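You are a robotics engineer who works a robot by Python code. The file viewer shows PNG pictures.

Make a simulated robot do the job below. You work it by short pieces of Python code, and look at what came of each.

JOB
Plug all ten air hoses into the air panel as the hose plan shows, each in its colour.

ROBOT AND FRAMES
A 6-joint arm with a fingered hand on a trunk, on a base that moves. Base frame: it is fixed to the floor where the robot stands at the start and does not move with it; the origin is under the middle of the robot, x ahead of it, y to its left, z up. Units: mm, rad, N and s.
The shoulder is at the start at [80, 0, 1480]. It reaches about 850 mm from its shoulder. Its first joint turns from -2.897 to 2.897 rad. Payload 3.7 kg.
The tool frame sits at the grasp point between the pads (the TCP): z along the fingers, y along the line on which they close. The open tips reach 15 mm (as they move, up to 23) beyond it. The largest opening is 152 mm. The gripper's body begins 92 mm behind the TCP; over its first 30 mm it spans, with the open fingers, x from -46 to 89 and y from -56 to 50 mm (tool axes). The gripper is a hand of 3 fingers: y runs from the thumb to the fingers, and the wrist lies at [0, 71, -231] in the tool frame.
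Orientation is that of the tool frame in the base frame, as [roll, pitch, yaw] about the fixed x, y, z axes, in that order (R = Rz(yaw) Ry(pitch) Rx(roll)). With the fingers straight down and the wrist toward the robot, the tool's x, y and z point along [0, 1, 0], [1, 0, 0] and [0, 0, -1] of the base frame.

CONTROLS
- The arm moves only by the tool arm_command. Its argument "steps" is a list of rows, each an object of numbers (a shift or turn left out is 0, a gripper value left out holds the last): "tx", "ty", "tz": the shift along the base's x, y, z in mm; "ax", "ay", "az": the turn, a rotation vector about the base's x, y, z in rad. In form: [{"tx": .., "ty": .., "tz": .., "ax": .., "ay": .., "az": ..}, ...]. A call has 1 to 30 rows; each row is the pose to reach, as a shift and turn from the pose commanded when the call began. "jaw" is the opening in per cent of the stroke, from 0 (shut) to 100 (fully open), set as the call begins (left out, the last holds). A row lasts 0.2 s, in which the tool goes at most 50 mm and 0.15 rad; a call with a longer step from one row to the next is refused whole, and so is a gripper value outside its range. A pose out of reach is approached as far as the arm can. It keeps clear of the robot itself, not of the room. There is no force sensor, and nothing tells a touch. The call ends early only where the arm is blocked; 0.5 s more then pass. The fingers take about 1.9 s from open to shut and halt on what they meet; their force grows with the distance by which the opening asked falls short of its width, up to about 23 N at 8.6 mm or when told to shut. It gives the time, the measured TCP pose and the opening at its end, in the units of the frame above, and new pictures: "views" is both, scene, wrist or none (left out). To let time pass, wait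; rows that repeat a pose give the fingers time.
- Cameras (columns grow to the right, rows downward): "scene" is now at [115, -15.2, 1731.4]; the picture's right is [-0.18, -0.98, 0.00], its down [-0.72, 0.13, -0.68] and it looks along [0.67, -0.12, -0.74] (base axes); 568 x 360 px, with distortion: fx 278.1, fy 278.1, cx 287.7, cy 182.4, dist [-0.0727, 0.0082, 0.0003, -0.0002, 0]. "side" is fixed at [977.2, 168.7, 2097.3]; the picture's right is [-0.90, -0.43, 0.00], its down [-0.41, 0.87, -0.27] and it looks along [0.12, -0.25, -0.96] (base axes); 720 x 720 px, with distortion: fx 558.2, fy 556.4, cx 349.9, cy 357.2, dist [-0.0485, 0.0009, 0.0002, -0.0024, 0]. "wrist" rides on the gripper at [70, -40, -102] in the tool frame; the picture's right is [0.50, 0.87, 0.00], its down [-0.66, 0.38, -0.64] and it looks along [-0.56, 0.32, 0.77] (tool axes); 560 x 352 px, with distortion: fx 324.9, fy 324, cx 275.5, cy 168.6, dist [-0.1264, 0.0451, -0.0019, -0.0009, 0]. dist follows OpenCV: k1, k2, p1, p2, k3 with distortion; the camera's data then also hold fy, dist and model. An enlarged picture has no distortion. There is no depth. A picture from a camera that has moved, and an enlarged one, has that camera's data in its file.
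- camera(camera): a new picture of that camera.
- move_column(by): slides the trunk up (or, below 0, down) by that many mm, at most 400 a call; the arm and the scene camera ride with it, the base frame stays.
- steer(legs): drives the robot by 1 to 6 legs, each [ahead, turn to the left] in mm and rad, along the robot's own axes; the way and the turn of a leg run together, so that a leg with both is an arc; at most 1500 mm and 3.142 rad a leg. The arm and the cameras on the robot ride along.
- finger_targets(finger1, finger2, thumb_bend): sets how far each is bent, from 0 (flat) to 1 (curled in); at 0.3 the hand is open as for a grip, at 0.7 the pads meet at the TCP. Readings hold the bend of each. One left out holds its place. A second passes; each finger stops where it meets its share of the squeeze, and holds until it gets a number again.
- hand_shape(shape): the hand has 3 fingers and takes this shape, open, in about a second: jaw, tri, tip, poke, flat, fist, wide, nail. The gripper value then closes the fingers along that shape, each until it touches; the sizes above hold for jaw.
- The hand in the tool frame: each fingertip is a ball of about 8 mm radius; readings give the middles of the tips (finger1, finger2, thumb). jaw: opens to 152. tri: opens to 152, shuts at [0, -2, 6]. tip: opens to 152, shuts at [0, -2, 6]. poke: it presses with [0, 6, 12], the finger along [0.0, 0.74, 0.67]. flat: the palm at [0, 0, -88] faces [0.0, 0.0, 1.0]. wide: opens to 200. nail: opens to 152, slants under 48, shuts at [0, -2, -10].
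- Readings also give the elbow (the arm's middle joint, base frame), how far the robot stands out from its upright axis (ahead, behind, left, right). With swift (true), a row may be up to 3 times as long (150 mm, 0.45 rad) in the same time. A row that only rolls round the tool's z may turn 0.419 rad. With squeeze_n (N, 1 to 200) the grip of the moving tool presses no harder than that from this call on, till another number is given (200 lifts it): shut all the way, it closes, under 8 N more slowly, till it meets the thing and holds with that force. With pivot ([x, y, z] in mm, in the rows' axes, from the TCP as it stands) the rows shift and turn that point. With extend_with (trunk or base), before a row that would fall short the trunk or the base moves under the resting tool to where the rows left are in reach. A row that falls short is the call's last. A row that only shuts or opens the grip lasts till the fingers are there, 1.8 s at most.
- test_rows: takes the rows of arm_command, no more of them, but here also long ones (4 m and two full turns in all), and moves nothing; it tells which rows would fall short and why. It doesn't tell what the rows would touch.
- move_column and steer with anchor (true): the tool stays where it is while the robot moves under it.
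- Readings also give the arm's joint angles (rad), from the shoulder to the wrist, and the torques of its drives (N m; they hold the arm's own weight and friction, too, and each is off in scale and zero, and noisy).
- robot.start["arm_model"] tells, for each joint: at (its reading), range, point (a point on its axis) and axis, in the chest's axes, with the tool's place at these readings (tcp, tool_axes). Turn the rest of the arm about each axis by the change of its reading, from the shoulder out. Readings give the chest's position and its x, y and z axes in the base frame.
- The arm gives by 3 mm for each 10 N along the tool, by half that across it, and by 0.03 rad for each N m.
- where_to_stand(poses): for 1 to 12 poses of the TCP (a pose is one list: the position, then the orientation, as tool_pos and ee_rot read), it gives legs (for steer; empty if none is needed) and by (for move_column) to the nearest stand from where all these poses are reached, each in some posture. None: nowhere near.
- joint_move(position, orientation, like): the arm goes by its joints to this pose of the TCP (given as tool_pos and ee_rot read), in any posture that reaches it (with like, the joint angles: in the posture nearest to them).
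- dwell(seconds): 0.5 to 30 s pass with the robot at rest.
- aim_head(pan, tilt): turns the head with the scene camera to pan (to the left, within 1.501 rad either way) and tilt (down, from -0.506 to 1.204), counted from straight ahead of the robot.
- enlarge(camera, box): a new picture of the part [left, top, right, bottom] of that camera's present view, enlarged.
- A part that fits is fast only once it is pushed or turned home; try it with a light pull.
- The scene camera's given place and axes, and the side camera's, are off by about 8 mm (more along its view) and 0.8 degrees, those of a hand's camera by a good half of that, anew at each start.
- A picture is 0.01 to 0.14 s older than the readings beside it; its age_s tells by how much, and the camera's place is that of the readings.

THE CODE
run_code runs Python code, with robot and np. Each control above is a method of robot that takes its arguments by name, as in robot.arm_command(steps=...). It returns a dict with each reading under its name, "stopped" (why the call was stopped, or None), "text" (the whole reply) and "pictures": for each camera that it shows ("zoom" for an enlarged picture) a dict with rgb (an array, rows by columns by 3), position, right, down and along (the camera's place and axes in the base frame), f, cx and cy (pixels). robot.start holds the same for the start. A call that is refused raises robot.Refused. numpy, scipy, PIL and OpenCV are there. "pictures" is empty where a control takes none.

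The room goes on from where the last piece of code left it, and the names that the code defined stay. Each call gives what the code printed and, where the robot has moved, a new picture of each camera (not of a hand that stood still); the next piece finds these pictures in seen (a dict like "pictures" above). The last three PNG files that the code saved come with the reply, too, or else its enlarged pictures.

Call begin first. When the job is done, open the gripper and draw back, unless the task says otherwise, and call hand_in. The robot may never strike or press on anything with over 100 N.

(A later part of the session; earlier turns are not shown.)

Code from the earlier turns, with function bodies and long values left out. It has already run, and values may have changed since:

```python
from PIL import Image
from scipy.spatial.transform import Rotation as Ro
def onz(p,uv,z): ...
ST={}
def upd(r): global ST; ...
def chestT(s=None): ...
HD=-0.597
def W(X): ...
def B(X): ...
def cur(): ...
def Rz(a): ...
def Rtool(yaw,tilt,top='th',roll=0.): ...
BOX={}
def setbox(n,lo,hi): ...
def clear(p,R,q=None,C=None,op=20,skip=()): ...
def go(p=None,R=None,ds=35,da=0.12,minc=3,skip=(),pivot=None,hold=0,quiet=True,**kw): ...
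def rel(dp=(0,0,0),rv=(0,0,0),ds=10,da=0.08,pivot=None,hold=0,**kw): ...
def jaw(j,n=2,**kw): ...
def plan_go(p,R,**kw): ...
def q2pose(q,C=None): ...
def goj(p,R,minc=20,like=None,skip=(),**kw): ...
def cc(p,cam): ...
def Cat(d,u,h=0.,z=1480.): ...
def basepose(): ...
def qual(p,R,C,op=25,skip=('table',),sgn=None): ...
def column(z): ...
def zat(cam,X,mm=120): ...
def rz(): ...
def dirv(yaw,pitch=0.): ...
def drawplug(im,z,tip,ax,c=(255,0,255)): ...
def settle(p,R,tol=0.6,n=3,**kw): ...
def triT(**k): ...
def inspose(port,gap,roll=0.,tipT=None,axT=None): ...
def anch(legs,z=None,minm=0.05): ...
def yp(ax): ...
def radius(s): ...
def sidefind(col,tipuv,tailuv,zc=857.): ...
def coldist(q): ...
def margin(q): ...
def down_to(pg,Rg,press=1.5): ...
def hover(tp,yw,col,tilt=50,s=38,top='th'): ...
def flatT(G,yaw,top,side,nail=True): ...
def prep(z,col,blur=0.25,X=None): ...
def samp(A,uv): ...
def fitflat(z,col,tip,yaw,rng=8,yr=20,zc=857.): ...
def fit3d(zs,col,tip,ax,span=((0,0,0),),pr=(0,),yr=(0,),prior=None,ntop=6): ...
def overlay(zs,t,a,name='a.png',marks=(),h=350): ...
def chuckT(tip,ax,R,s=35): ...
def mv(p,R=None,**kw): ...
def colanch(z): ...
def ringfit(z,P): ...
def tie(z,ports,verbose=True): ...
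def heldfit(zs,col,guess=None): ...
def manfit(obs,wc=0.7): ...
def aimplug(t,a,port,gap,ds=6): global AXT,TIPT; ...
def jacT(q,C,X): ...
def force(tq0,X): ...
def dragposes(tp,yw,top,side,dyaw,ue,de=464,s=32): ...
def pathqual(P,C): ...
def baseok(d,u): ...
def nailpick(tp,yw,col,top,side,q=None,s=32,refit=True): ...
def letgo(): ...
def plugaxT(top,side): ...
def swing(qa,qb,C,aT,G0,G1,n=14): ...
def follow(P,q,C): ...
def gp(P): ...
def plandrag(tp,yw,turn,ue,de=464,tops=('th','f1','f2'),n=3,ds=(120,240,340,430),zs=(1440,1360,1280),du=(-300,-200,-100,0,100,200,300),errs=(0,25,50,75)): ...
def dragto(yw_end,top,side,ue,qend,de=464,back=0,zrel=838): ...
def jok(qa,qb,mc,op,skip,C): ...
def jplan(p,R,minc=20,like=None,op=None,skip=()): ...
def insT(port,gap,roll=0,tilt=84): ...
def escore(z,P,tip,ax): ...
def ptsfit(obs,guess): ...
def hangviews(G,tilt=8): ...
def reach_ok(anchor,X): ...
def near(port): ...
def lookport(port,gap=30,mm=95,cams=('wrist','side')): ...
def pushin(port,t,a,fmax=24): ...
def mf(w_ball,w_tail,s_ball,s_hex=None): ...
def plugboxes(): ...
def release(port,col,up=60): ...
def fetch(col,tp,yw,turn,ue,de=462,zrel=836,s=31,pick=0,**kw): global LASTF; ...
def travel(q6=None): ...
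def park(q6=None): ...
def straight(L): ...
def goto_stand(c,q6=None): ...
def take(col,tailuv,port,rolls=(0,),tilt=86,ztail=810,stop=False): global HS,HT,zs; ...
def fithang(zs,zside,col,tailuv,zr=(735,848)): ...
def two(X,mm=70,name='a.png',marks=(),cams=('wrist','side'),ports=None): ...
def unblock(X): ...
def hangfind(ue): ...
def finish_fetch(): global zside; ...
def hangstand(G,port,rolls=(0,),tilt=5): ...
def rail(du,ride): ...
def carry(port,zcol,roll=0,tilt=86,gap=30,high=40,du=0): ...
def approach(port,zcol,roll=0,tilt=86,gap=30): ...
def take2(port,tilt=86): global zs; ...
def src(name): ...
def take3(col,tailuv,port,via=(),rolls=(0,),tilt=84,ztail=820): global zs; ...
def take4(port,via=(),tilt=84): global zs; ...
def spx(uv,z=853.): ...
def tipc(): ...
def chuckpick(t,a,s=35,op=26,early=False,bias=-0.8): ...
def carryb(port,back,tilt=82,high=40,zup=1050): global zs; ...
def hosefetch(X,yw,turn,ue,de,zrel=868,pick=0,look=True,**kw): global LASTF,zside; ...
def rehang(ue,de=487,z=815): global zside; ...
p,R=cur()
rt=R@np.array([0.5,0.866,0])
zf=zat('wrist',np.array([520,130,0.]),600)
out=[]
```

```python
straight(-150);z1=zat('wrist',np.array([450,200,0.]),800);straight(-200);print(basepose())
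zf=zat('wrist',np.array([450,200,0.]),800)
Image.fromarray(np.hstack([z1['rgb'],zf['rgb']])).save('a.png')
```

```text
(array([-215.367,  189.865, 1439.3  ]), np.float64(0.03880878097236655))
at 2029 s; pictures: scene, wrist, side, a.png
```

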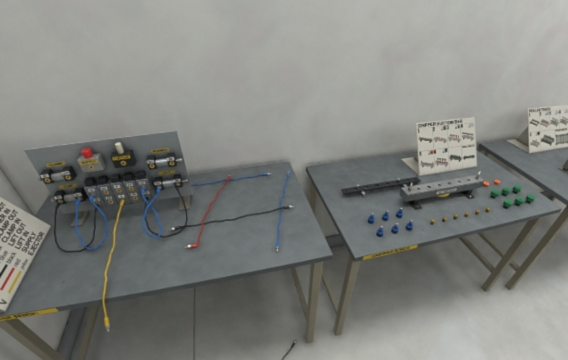

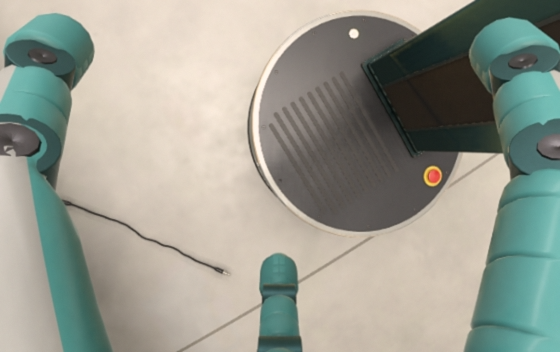

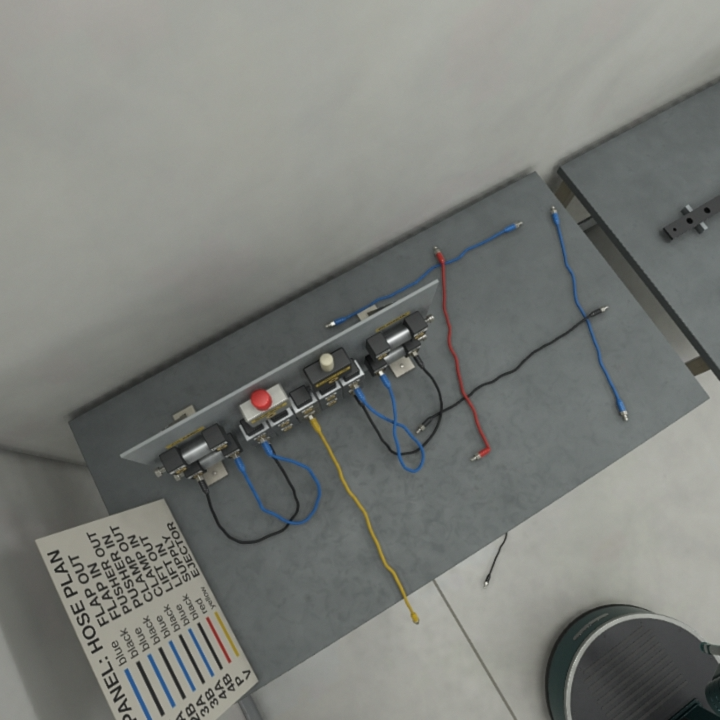

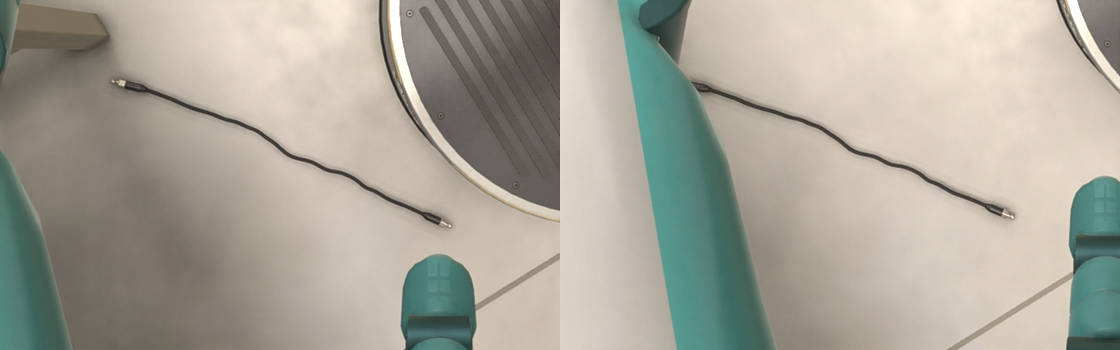

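```python
t0=W(onz(zf,(454,216),7));t1=W(onz(zf,(425,206),7));print(t0,t1)
zs_=zat('side',(t0+t1)/2,200)
yw0=np.degrees(np.arctan2(*(t0-t1)[[1,0]]))
tp,yw,sc=fitflat(zs_,'black',t0,yw0,rng=16,yr=20,zc=7.);print(tp,yw,sc)
zw=zat('wrist',(t0+t1)/2,200);print(fitflat(zw,'black',t0,yw0,rng=12,yr=20,zc=7.))
G=tp-dirv(yw)*31;G[2]=8.8;b,h=basepose()
for top in ('th','f1','f2'):
    for side in (1,-1):
        P0_=flatT(G,yw,top,side);o=[]
        for z in (660,720,780,840,900):
            C=Cat(b[0],b[1],np.degrees(h),z);m,q=qual(*P0_,C);m2,_=qual(P0_[0]+[0,0,120],P0_[1],C)
            o.append((z,round(float(m),2),round(float(m2),2),None if q is None else round(float(q[6]),1)))
        print(top,side,o)
```

```text
[281.927 403.589   7.   ] [312.659 364.226   7.   ]
[278.271 411.085   7.   ] 123.16376620203769 0.94
(array([280.539, 405.895,   7.   ]), 127.1144330269603, 0.89)
th 1 [(660, -1.0, -1.0, None), (720, -1.0, -1.0, None), (780, -1.0, -1.0, None), (840, -1.0, -1.0, None), (900, -1.0, -1.0, None)]
th -1 [(660, 0.19, 0.08, 2.8), (720, -1.0, 0.12, None), (780, -1.0, 0.19, None), (840, -1.0, -1.0, None), (900, -1.0, -1.0, None)]
f1 1 [(660, -1.0, 0.45, None), (720, -1.0, 0.29, None), (780, -1.0, -1.0, None), (840, -1.0, -1.0, None), (900, -1.0, -1.0, None)]
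f1 -1 [(660, -1.0, 0.03, None), (720, -1.0, -1.0, None), (780, -1.0, -1.0, None), (840, -1.0, -1.0, None), (900, -1.0, -1.0, None)]
f2 1 [(660, -1.0, 0.4, None), (720, -1.0, 0.18, None), (780, -1.0, -1.0, None), (840, -1.0, -1.0, None), (900, -1.0, -1.0, None)]
f2 -1 [(660, -1.0, 0.19, None), (720, -1.0, -1.0, None), (780, -1.0, -1.0, None), (840, -1.0, -1.0, None), (900, -1.0, -1.0, None)]
at 2029 s; pictures: 1621_zoom.png, 1623_zoom.png
```

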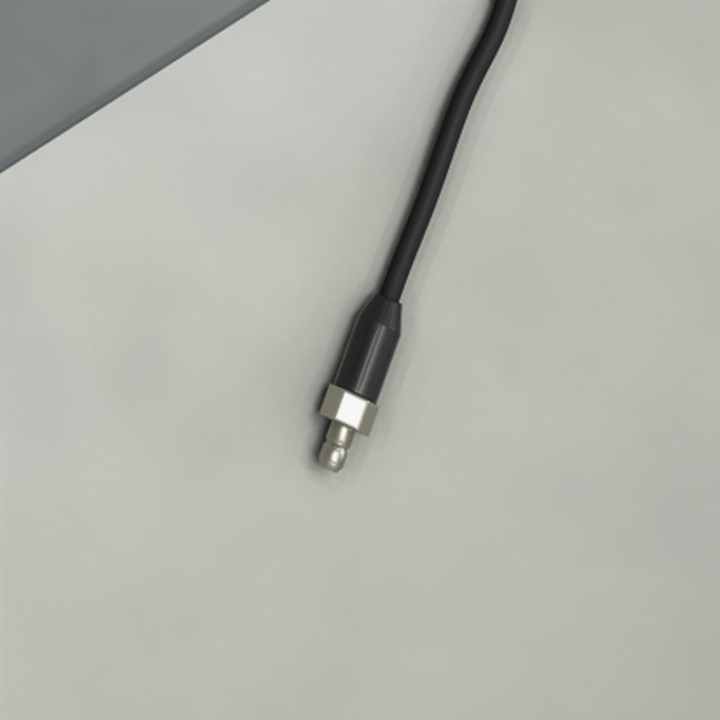

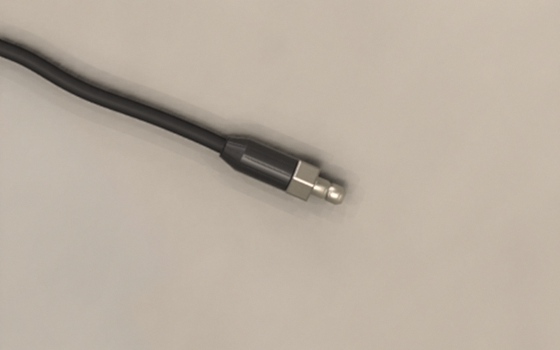

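```python
tp=np.array([279.5,408,7.]);yw=125.;G=tp-dirv(yw)*31;G[2]=8.8;out=[]
b,h=basepose();hd=np.degrees(np.arctan2(G[1]-b[1],G[0]-b[0]));D=np.hypot(*(G-b)[:2]);print(hd,D)
for hh in (2.2,hd):
  for x in (60,90,120,150):
    d,u=b[0]+x*np.cos(np.radians(hh)),b[1]+x*np.sin(np.radians(hh))
    for top in ('th','f1','f2'):
      for side in (1,-1):
        P0_=flatT(G,yw,top,side)
        for z in (660,700,740):
            C=Cat(d,u,hh,z);m,q=qual(*P0_,C)
            if m<0.05:continue
            m2,_=follow([(P0_[0]+[0,0,k],P0_[1]) for k in (40,80,130)],q,C)
            out.append((round(min(m,m2),2),round(hh),x,round(np.hypot(G[0]-d,G[1]-u)),top,side,z,np.round(q,2)))
out.sort(key=lambda o:-o[0])
for o in out[:14]:print(o)
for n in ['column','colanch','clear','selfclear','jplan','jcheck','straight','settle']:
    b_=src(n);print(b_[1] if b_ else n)
```

```text
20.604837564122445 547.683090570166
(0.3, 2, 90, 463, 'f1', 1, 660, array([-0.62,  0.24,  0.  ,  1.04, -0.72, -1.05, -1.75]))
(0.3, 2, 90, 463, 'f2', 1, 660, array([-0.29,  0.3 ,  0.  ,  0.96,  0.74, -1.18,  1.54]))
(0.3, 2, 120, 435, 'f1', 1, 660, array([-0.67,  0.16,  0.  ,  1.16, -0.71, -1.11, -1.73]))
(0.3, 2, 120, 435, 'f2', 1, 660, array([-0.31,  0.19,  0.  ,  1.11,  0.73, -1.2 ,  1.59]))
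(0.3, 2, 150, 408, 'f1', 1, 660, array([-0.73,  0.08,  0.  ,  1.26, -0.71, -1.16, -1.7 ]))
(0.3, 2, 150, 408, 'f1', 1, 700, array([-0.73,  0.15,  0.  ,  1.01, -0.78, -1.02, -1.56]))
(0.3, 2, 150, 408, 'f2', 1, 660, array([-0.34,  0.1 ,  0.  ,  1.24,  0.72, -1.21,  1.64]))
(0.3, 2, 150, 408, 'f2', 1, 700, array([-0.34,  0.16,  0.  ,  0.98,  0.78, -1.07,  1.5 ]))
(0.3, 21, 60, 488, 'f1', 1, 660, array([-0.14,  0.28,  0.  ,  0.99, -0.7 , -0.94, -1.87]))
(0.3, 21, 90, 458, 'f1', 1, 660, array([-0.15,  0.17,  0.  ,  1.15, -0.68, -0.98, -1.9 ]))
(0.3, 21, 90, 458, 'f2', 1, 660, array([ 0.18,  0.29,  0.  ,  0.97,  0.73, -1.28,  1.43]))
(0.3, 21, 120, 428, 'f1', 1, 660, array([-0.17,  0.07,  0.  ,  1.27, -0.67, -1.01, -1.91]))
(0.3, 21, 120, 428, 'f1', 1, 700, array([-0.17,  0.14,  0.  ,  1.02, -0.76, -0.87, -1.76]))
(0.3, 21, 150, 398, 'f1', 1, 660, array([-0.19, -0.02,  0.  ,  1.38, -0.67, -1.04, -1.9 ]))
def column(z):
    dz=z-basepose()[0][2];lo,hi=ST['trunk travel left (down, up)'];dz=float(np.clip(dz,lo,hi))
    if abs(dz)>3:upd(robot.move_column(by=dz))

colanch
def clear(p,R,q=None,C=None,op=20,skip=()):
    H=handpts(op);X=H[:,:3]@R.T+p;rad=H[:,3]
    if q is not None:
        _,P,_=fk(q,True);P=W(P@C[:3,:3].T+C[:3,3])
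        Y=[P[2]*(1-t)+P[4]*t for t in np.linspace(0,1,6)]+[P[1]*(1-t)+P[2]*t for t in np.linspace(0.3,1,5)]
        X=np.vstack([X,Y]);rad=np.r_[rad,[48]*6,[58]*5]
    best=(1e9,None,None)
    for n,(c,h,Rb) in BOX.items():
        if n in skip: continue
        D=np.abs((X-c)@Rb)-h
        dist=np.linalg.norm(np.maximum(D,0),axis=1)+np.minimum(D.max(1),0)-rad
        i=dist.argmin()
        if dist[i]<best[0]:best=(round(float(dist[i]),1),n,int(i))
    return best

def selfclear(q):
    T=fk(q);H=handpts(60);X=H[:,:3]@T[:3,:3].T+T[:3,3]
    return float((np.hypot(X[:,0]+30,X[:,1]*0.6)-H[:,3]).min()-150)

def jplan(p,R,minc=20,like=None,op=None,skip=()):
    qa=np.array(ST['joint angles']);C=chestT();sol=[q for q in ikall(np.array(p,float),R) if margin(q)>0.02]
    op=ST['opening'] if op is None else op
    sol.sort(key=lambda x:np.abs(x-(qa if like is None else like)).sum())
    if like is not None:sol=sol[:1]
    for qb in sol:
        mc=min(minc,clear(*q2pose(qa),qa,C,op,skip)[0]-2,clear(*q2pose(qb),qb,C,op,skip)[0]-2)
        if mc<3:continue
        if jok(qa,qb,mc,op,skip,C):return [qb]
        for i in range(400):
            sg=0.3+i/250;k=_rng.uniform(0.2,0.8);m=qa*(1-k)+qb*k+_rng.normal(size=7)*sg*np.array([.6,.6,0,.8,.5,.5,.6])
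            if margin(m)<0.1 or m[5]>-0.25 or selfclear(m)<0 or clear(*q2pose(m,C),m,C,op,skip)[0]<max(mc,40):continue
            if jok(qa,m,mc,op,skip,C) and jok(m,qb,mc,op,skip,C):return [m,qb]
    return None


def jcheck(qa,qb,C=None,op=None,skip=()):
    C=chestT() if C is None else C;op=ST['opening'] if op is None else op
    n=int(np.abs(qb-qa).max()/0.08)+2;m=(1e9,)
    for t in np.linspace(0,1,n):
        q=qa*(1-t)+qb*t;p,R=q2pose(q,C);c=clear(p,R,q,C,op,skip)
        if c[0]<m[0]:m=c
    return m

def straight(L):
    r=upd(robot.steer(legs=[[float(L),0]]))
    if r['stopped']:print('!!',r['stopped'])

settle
at 2029 s; pictures: none, as the robot has not moved
```

```python
setbox('floor',np.array([-3000,-3000,-200.]),np.array([3000,3000,0.]))
upd(robot.hand_shape(shape='nail'));jaw(22,n=2,squeeze_n=200)
b,h=basepose();d,u=b[0]+110*np.cos(h),b[1]+110*np.sin(h);top,side='f1',1
pg,Rg=flatT(G,yw,top,side);C=Cat(d,u,np.degrees(h),660);m,qf=qual(pg+[0,0,130],Rg,C);print(m,qf)
goj(*q2pose(qf),like=qf);straight(110)
print(cur()[0],ST['elbow'])
for z in (1100,800,660):
    C2=Cat(*basepose()[0][:2],np.degrees(basepose()[1]),z);q=np.array(ST['joint angles']);c=clear(*q2pose(q,C2),q,C2,33);print(z,c)
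    if c[0]<60:break
    column(z)
print(basepose(),cur()[0])
zw=zat('wrist',G,160)
```

```text
0.45 [-0.654  0.128  0.     1.703 -0.622 -1.502 -2.074]
[298.854 383.632 909.5  ] [171.2, 182.9, 1104.3]
1100 (221.6, 'table', 27)
800 (252.6, 'floor', 0)
660 (114.1, 'floor', 0)
(array([-103.414,  193.754,  658.3  ]), np.float64(0.03880877706888114)) [303.819 383.594 128.8  ]
at 2048 s; pictures: scene, wrist, side, 1633_zoom.png
```

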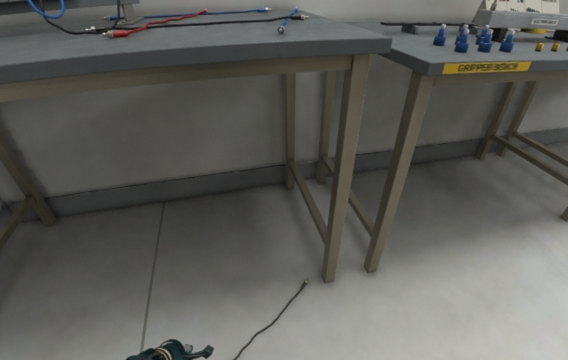

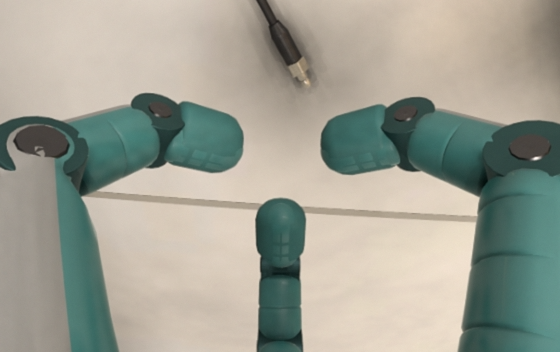

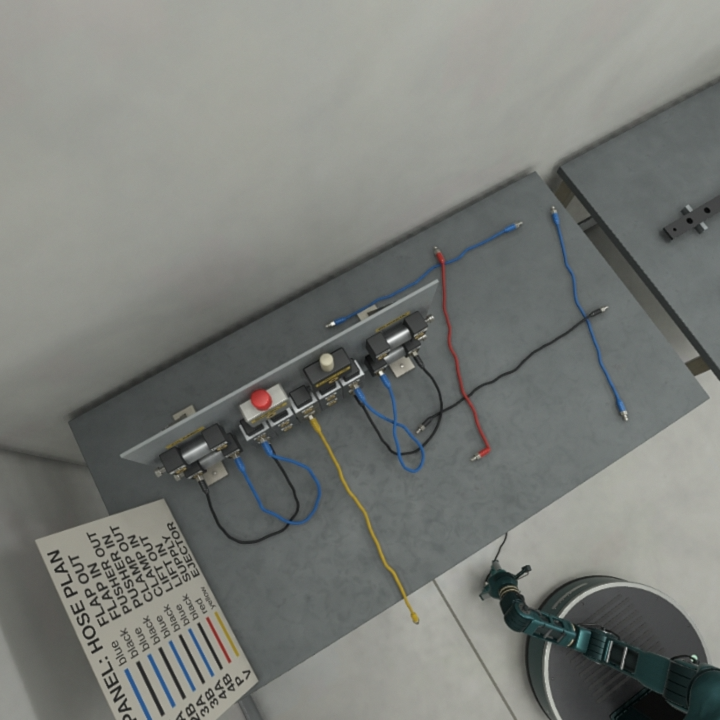

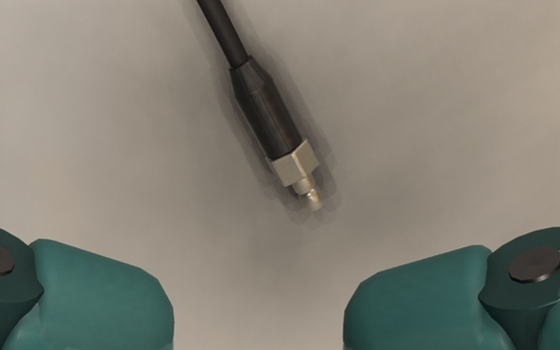

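```python
del BOX['floor']
t2,y2,sc=fitflat(zw,'black',tp,yw,rng=8,yr=15,zc=7.);print(t2,y2,sc)
if sc>0.6:tp,yw=t2,y2
print(nailpick(tp,yw,'black',top,side,qf,s=31))
```

```text
[279.07  407.321   7.   ] 127.93246943782408 0.74
!! None ["out of reach, approached as far as the arm can: row 2 (row 2: the arm would meet the robot's body; short by 4.0 mm and 0.0 rad)"]
Traceback (most recent call last):
  File "code158", line 4, in <module>
    print(nailpick(tp,yw,'black',top,side,qf,s=31))
          ~~~~~~~~^^^^^^^^^^^^^^^^^^^^^^^^^^^^^^^^
RuntimeError: stopped
at 2049 s; pictures: scene, wrist, side
```

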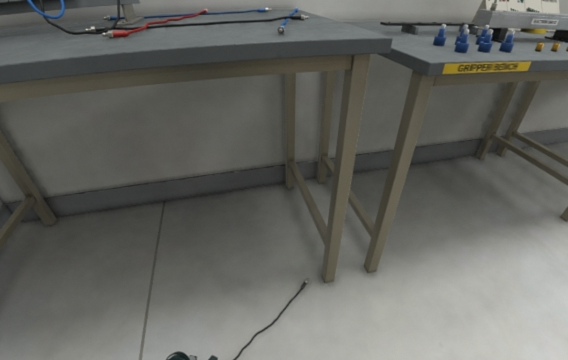

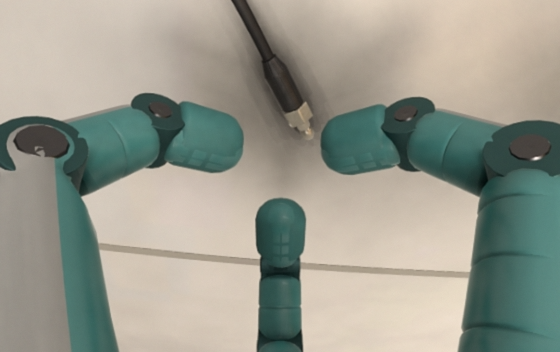

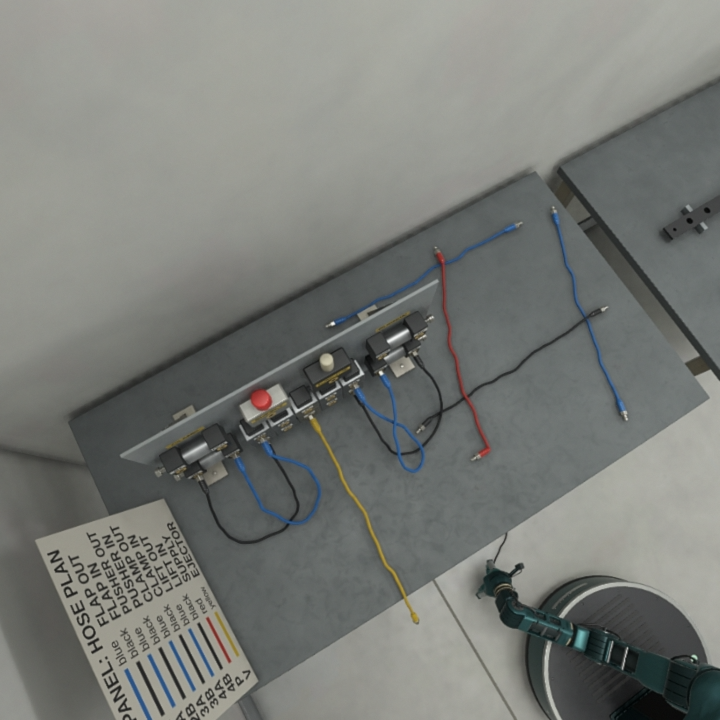

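```python
G=tp-dirv(yw)*31;G[2]=8.8
print(cur()[0],ST['elbow'],W(np.array(ST['elbow'])),ST['joint angles'])
def toB(p,R):
    Rb=Rz(HD)@R
    return list(B(p))+list(Ro.from_matrix(Rb).as_euler('xyz'))
print(toB(*cur()),ST['tool_pos'],ST['ee_rot'])
for top_,side_ in [('f1',1),('f2',1),('th',-1)]:
    pg,Rg=flatT(G,yw,top_,side_)
    r=robot.where_to_stand(poses=[toB(pg+[0,0,k],Rg) for k in (-5,20,60)]);print(top_,side_,r['text'])
pg,Rg=flatT(G,yw,top,side);dp=B(pg-[0,0,4])-np.array(ST['tool_pos'])
print(robot.test_rows(steps=[dict(tx=dp[0],ty=dp[1],tz=dp[2])])['text'])
```

```text
[301.403 384.501  62.9  ] [163.0, 183.7, 322.1] [ 32.869 243.381 322.1  ] [-0.654, 0.119, 0.0, 1.471, -0.634, -1.279, -1.972]
[np.float64(464.6), np.float64(151.1), np.float64(62.9), np.float64(-3.141), np.float64(-0.0029999999999998916), np.float64(-2.551)] [464.6, 151.1, 62.9] [-3.141, -0.003, -2.551]
f1 1 legs: None
by: None
f2 1 legs: [[0.0, -1.571], [75.0, 0.0], [0.0, 1.833]]
by: 0.0
th -1 legs: None
by: None
would fall short: row 1 (row 1: the arm would meet the robot's body; short by 68.0 mm and 0.0 rad; the last pose is in reach with the trunk moved by 50.0 mm; with extend_with the robot looks for a place from which the rows are in reach)
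fingertips at the last pose, as now bent (base frame): [[441.0, 151.0, 4.0], [477.0, 175.0, 4.0], [479.0, 132.0, 4.0]]
at 2049 s; pictures: scene, wrist, side
```

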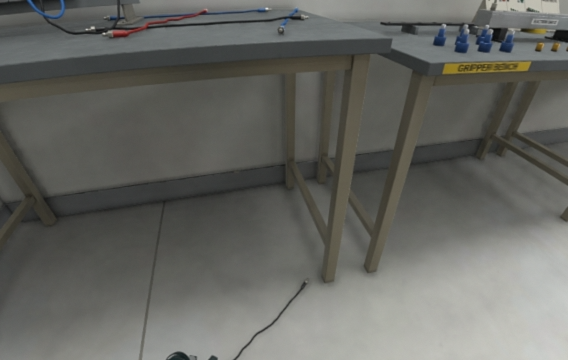

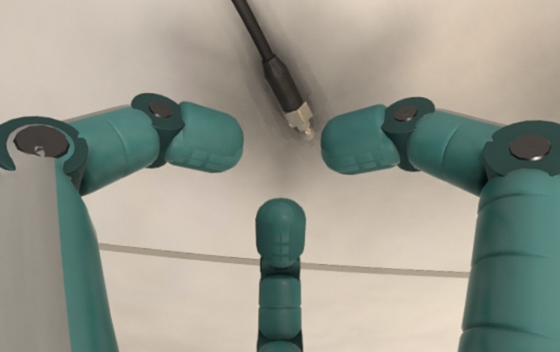

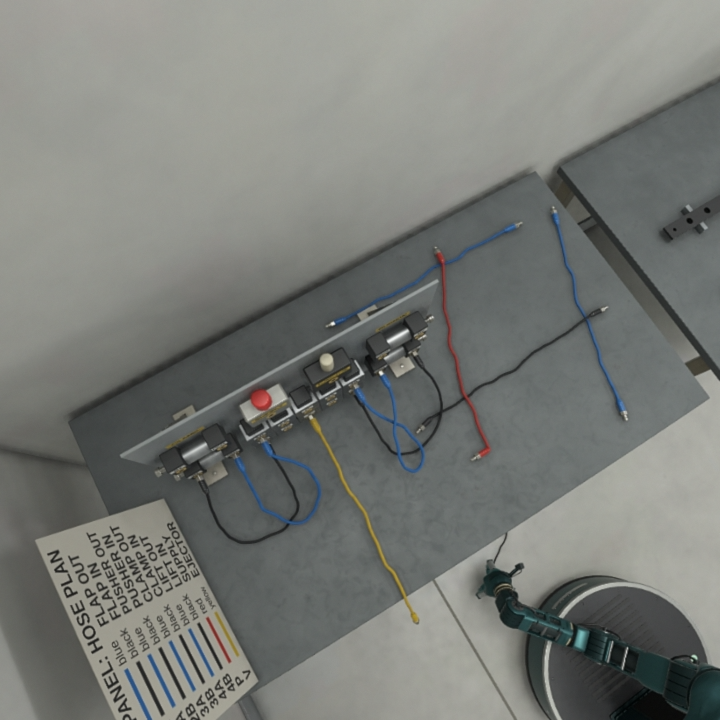

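```python
column(706)
pg,Rg=flatT(G,yw,top,side);dp=B(pg-[0,0,4])-np.array(ST['tool_pos'])
tr=robot.test_rows(steps=[dict(tx=dp[0]*k,ty=dp[1]*k,tz=dp[2]*k) for k in (0.3,0.6,0.8,1)])['text'];print(tr,qual(pg-[0,0,4],Rg,chestT()))
if 'would fall short' not in tr: print(nailpick(tp,yw,'black',top,side,np.array(ST['joint angles']),s=31))
```

```text
every row is in reach
fingertips at the last pose, as now bent (base frame): [[440.0, 151.0, 5.0], [476.0, 175.0, 5.0], [478.0, 132.0, 5.0]] (np.float64(0.18618775642464133), array([-0.655,  0.283,  0.   ,  0.76 , -0.839, -0.866, -1.557]))
wrist fit [1.6 1.5 0. ] -2.7 0.66
tips [7.6 8.7 7.3] [[17.6, -10.8], [13.5, -10.9], [15.0, -12.4]]
True
at 2060 s; pictures: scene, wrist, side, a.png
```

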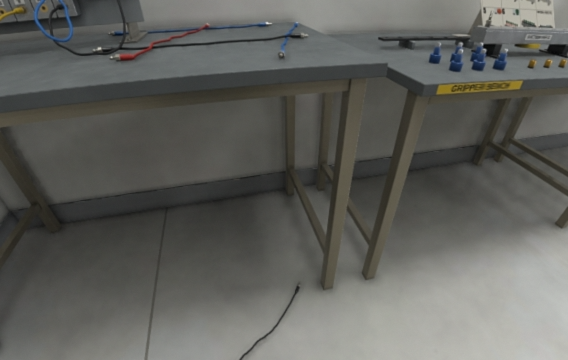

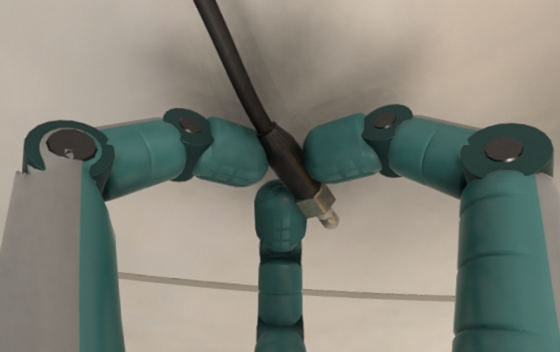

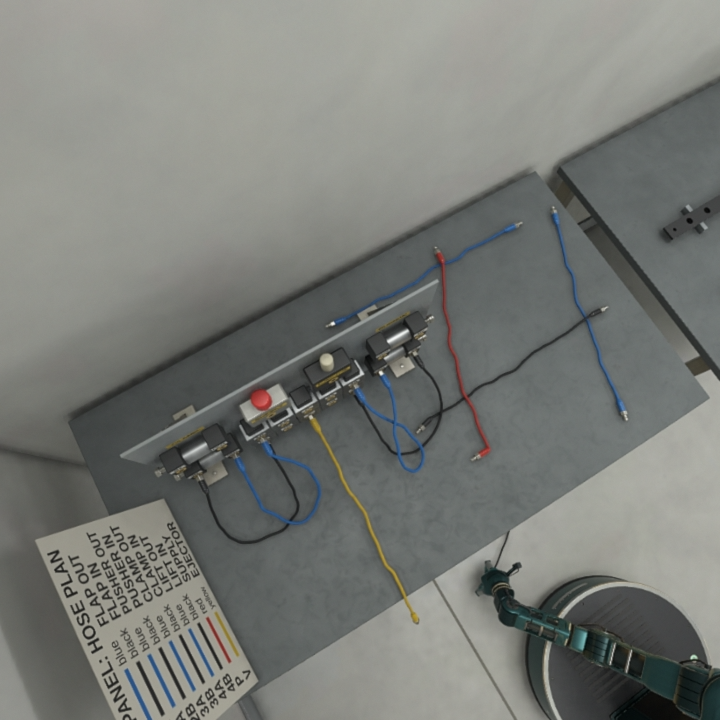

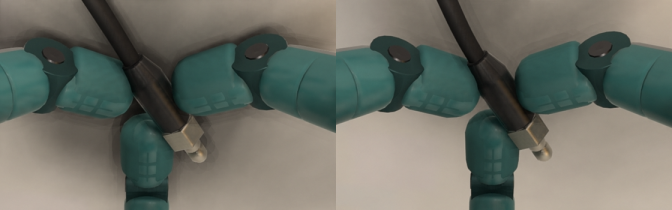

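```python
rel([0,0,90],ds=10);jaw(0,n=1,squeeze_n=10);column(1080);print(rz());column(1440);print(rz(),cur()[0])
q=np.array(ST['joint angles']);print(q)
for yy in (60,30,0,-30):
    o=[]
    for z in (1440,1380,1320):
        C=Cat(465,225,2,z);o.append([ (round(float(m),2),None if qq is None else round(float(qq[6]),1)) for m,qq in (qual(*flatT(np.array([985,195,zz_]),yy,top,side),C) for zz_ in (866,930,1000))])
    print(yy,o)
```

```text
[[17.6, -10.8], [13.6, -11.6], [13.3, -11.8]]
[[17.6, -10.8], [13.6, -11.6], [13.3, -11.8]] [302.225 387.222 859.7  ]
[-0.656  0.12   0.     1.534 -0.625 -1.335 -2.012]
60 [[(0.31, -1.4), (0.28, -1.6), (0.09, -1.8)], [(0.29, -1.6), (0.12, -1.7), (-1.0, None)], [(0.13, -1.7), (-1.0, None), (-1.0, None)]]
30 [[(0.12, -1.0), (0.04, -1.1), (-1.0, None)], [(0.05, -1.1), (-1.0, None), (-1.0, None)], [(-1.0, None), (-1.0, None), (-1.0, None)]]
0 [[(-1.0, None), (-1.0, None), (-1.0, None)], [(-1.0, None), (-1.0, None), (-1.0, None)], [(-1.0, None), (-1.0, None), (-1.0, None)]]
-30 [[(-1.0, None), (-1.0, None), (-1.0, None)], [(-1.0, None), (-1.0, None), (-1.0, None)], [(-1.0, None), (-1.0, None), (-1.0, None)]]
at 2074 s; pictures: scene, wrist, side
```

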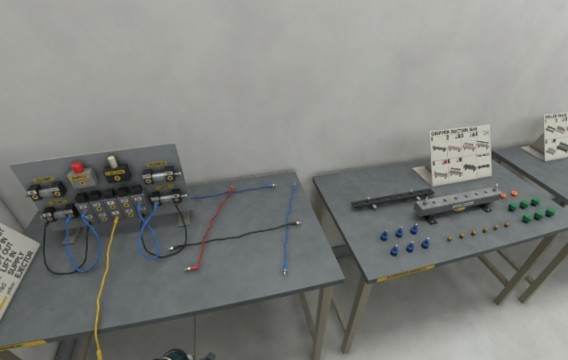

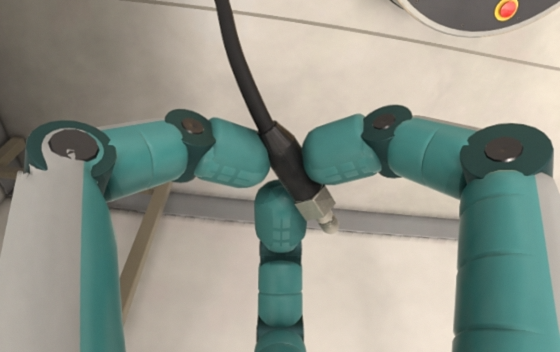

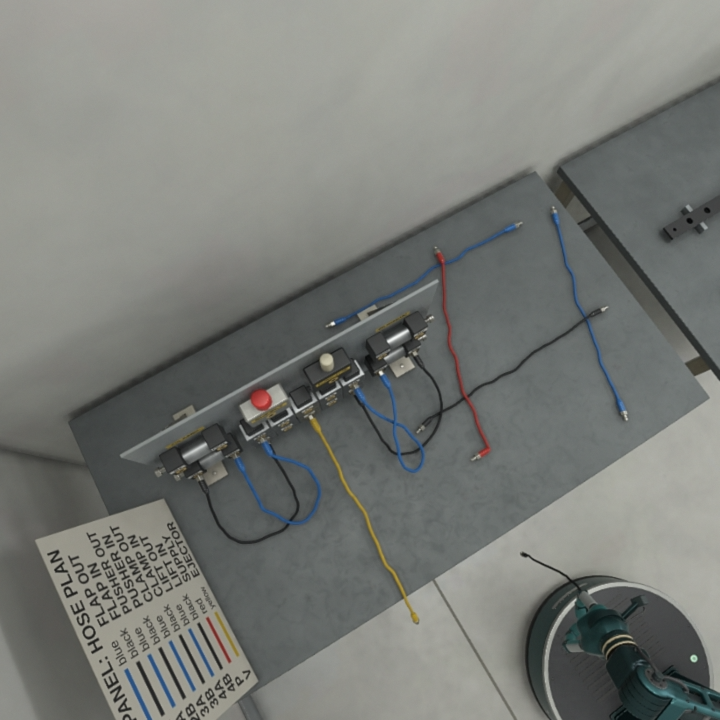

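```python
b,h=basepose();Gc=np.array([b[0]+490*np.cos(h),b[1]+490*np.sin(h),950.])
go(*flatT(np.array([330,330,950.]),110,top,side),ds=12,da=0.07);go(*flatT(Gc,52,top,side),ds=12,da=0.07);print(rz(),ST['joint angles'])
straight(250);print(rz());straight(200);print(rz(),basepose(),cur()[0])
```

```text
[[17.5, -11.6], [13.6, -11.6], [13.3, -11.8]] [-0.162, 0.417, 0.0, 1.401, -0.728, -1.983, -1.473]
[[17.5, -11.6], [13.6, -11.6], [13.3, -11.8]]
[[17.5, -11.6], [14.7, -11.2], [13.3, -11.8]] (array([ 345.556,  211.533, 1437.6  ]), np.float64(0.039306700038123574)) [836.236 230.346 939.6  ]
at 2089 s; pictures: scene, wrist, side
```

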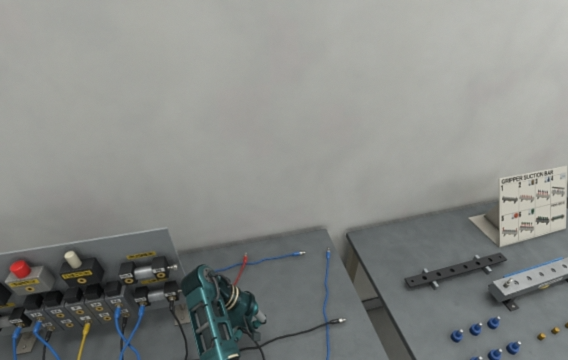

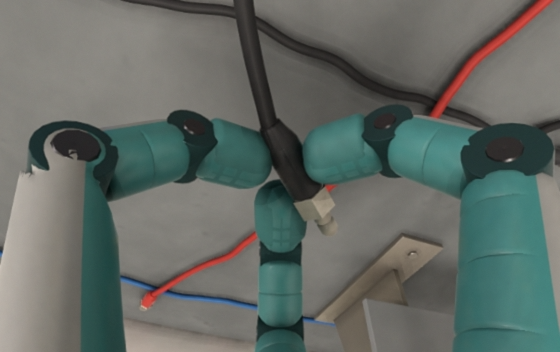

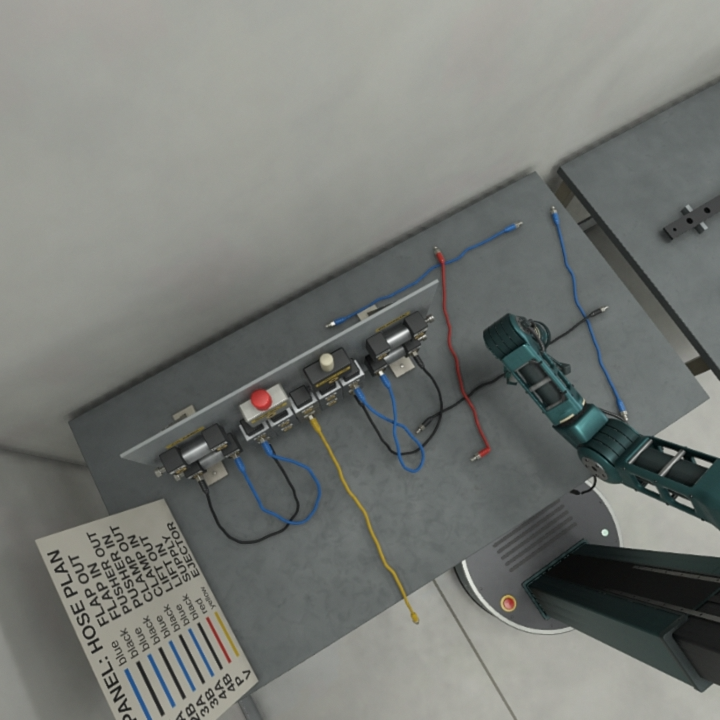

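```python
go(*flatT(np.array([838,170,900.]),50,top,side),ds=10);straight(112);p,R=cur();print(p,rz())
go([p[0],p[1],853],R,ds=8,skip=('table',));letgo();upd(robot.hand_shape(shape='jaw'));jaw(24,n=2);park(-1.5);straight(-300);zside=hangfind(160)
```

```text
[953.561 173.875 888.5  ] [[17.4, -11.8], [13.9, -11.4], [12.4, -12.3]]
at 2114 s; pictures: scene, wrist, side, c.png
```

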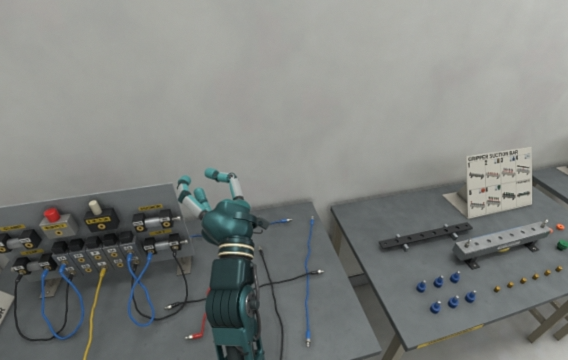

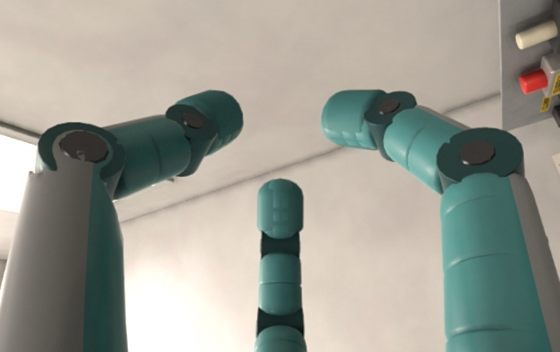

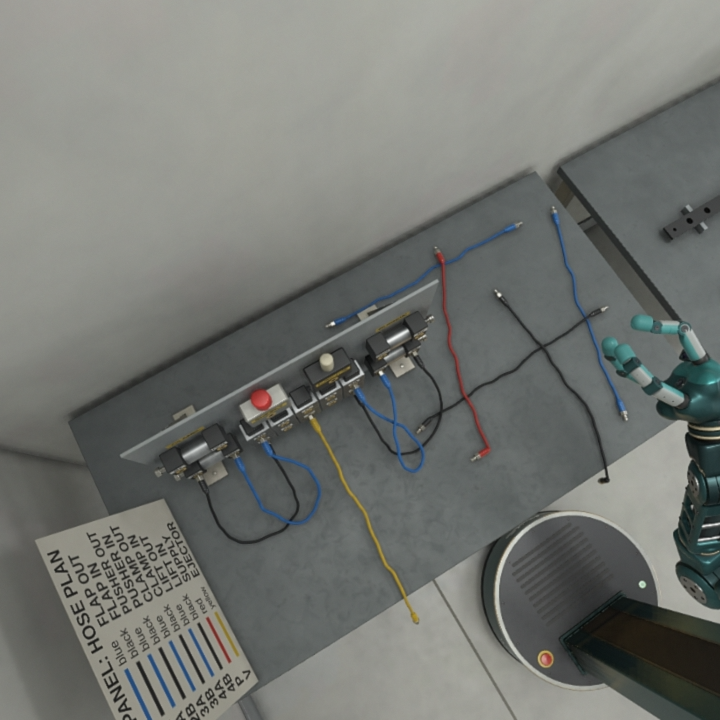

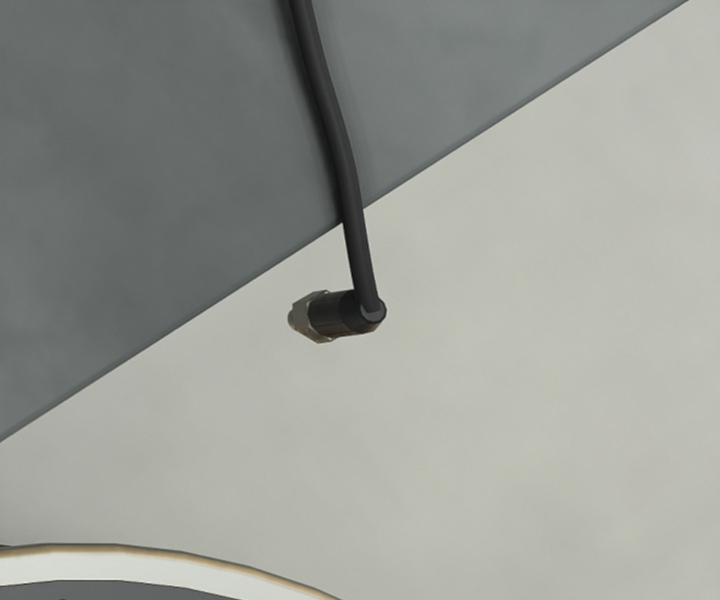

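```python
code='''
APPOFF=np.zeros(3)
def approach(port,zcol,roll=0,tilt=86,gap=30):
    if abs(zcol-basepose()[0][2])>15:colanch(zcol)
    p,R=insT(port,gap,roll,tilt);o=np.array(APPOFF,float)
    if np.abs(o).max()>1:
        go(p+o-[90,0,0],R,ds=15,da=0.08);go(p+o-[6,0,0],R,ds=12);go(p,R,ds=7)
    else:
        go(p-[40,0,0],R,ds=15,da=0.08);go(p,R,ds=12)
    print(rz(),np.array(ST['joint angles']))
'''
open('lib30.py','w').write(code);exec(code)
print(W(onz(zside,(372,310),846)))
APPOFF=np.array([0,-26,50.])
take3('black',(372,310),'2B',tilt=80,ztail=842)
```

```text
[504.755 160.237 846.   ]
(0.23, 0.45, (149, 202, 2, 1440), 1240, 0, 509)
hang tip [506.8 161.4 799. ] dir [ 34.5 -87.9] [0.49 0.62 0.58]
check the fit
Traceback (most recent call last):
  File "code164", line 15, in <module>
    take3('black',(372,310),'2B',tilt=80,ztail=842)
    ~~~~~^^^^^^^^^^^^^^^^^^^^^^^^^^^^^^^^^^^^^^^^^^
RuntimeError: no chuck pose
at 2121 s; pictures: scene, wrist, side, c.png
```

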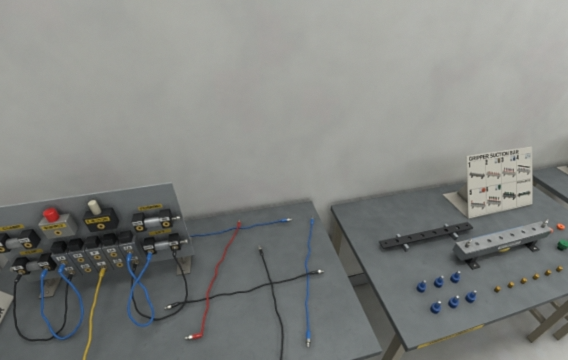

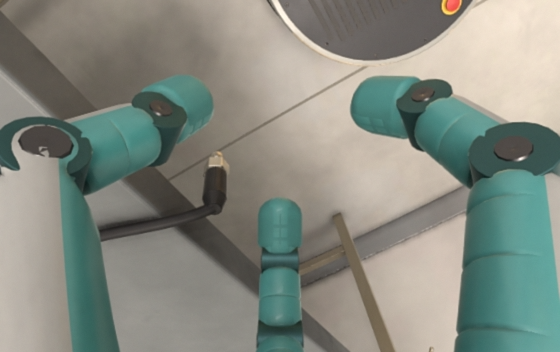

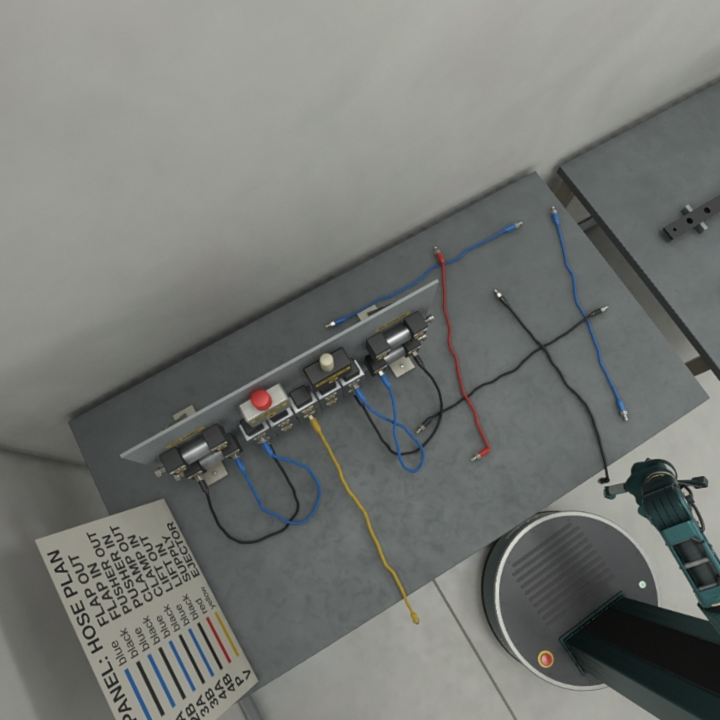

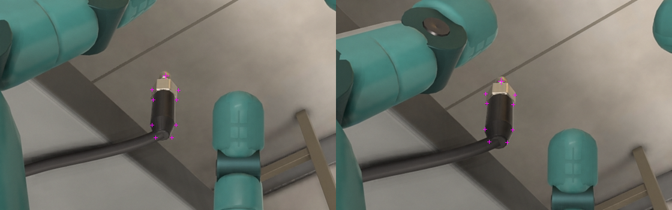

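```python
code='''
def nudge(X,yw,dp,zrel=864):
    """pinch the hose at X, shift by dp, let go"""
    global zside
    X=np.array([X[0],X[1],857.]);G=X+[0,0,1.8];C=chestT();qc=np.array(ST['joint angles']);o=[];dp=np.array([dp[0],dp[1],0.])
    for top in ('th','f1','f2'):
        for side in (1,-1):
            P=flatT(G,yw,top,side);m,q=qual(*P,C)
            if m<0.05 or clear(*P,op=33,skip=('table',))[0]<6:continue
            m2,_=follow([(P[0]+k,P[1]) for k in (np.array([0,0,60.]),dp+[0,0,40],dp+[0,0,5],dp+[0,0,75])],q,C)
            o.append((min(m,m2,0.25)-0.02*np.abs(q-qc).sum(),top,side,q))
    o.sort(key=lambda x:-x[0]);_,top,side,q=o[0];print(o[0])
    rel([0,0,max(0,900-cur()[0][2])],ds=15) if cur()[0][2]<895 else None
    nailpick(X+dirv(yw)*32,yw,'black',top,side,q,s=32,refit=False)
    p,R=cur();go(p+dp,R,ds=8,skip=('table',));go([p[0]+dp[0],p[1]+dp[1],zrel-10],R,ds=8,skip=('table',));print(rz())
    letgo();upd(robot.hand_shape(shape='jaw'));jaw(24,n=2);park(-1.5)
'''
open('lib31.py','w').write(code);exec(code)
A=W(onz(zside,(318,80),853));B_=W(onz(zside,(335,130),853))-W(onz(zside,(303,30),853));yw=np.degrees(np.arctan2(B_[1],B_[0]));print(A,yw)
nudge(A,yw,(-25,0));zside=hangfind(160)
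```

```text
[565.878 136.655 853.   ] 160.87984660557095
(np.float64(0.2301115686372009), 'f2', -1, array([ 0.108, -0.04 ,  0.   ,  1.686, -0.521, -1.167, -2.259]))
tips [857.6 857.9 857.8] [[11.5, -9.0], [11.4, -9.0], [10.8, -8.8]]
[[11.5, -9.0], [11.7, -10.1], [10.8, -8.8]]
at 2152 s; pictures: scene, wrist, side, a.png, c.png
```

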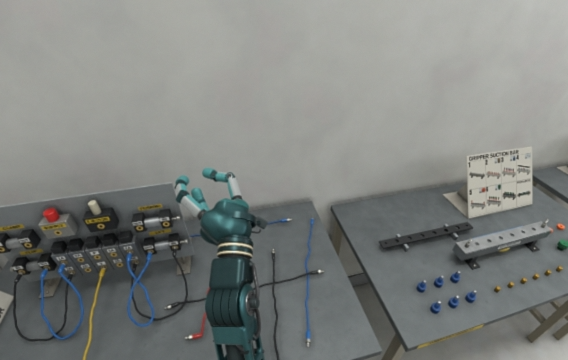

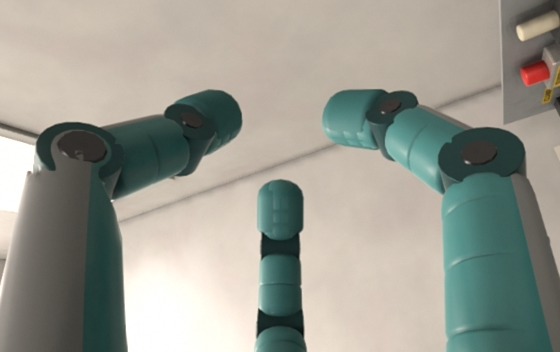

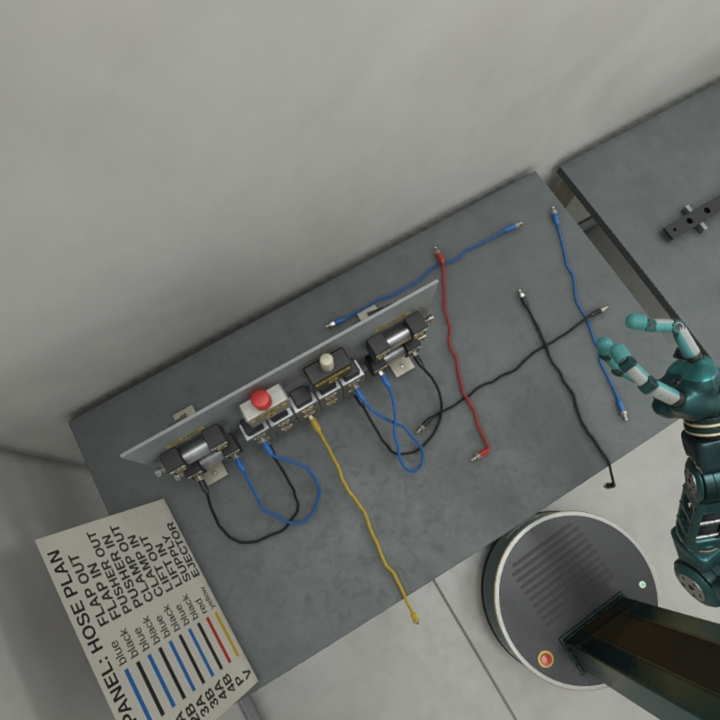

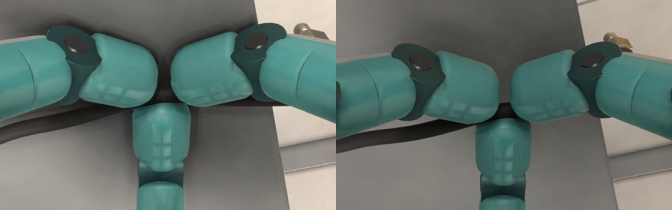

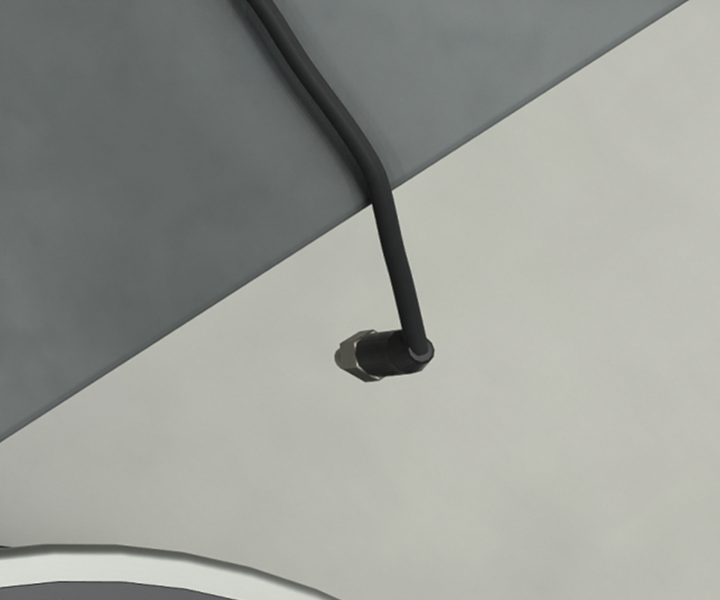

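```python
APPOFF=np.array([0,-26,50.])
take3('black',(419,352),'2B',tilt=80,ztail=832)
```

```text
(0.36, 0.45, (130, 250, 0, 1440), 1240, 0, 461)
base [ 139.  251. 1436.] 0.9
hang tip [485.  145.9 772.5] dir [ 75.4 -88. ] [0.28 0.52 0.68]
check the fit
tilt 0 misalign 0
 grip [[12.9, 5.6], [11.2, 5.4], [10.5, 4.7]] [1. 1.] 11.6
[[12.9, 5.6], [11.2, 5.4], [10.5, 4.7]] 8.6
base [ 139.  251. 1441.] 89.9 moved [ 0.9 -0.2 -0.2]
base [ 139.  381. 1441.] 89.8 moved [ 1.5 -1.2 -0.2]
base [ 140.  713. 1441.] -1.5 moved [ -0.6 -15.9  -0.5]
[[12.8, 6.8], [11.2, 5.4], [8.7, 5.5]] [ 0.119  0.463  0.     1.541  0.773 -1.194  0.475]
wrist [('2B', np.float64(1.0)), ('2A', np.float64(0.58))] [-1.2 -1.8 -1.3]
side [('2B', np.float64(0.88)), ('2A', np.float64(0.9))] [-0.4  0.5 -0.1]
at 2234 s; pictures: scene, wrist, side, c.png, b.png, a.png
```

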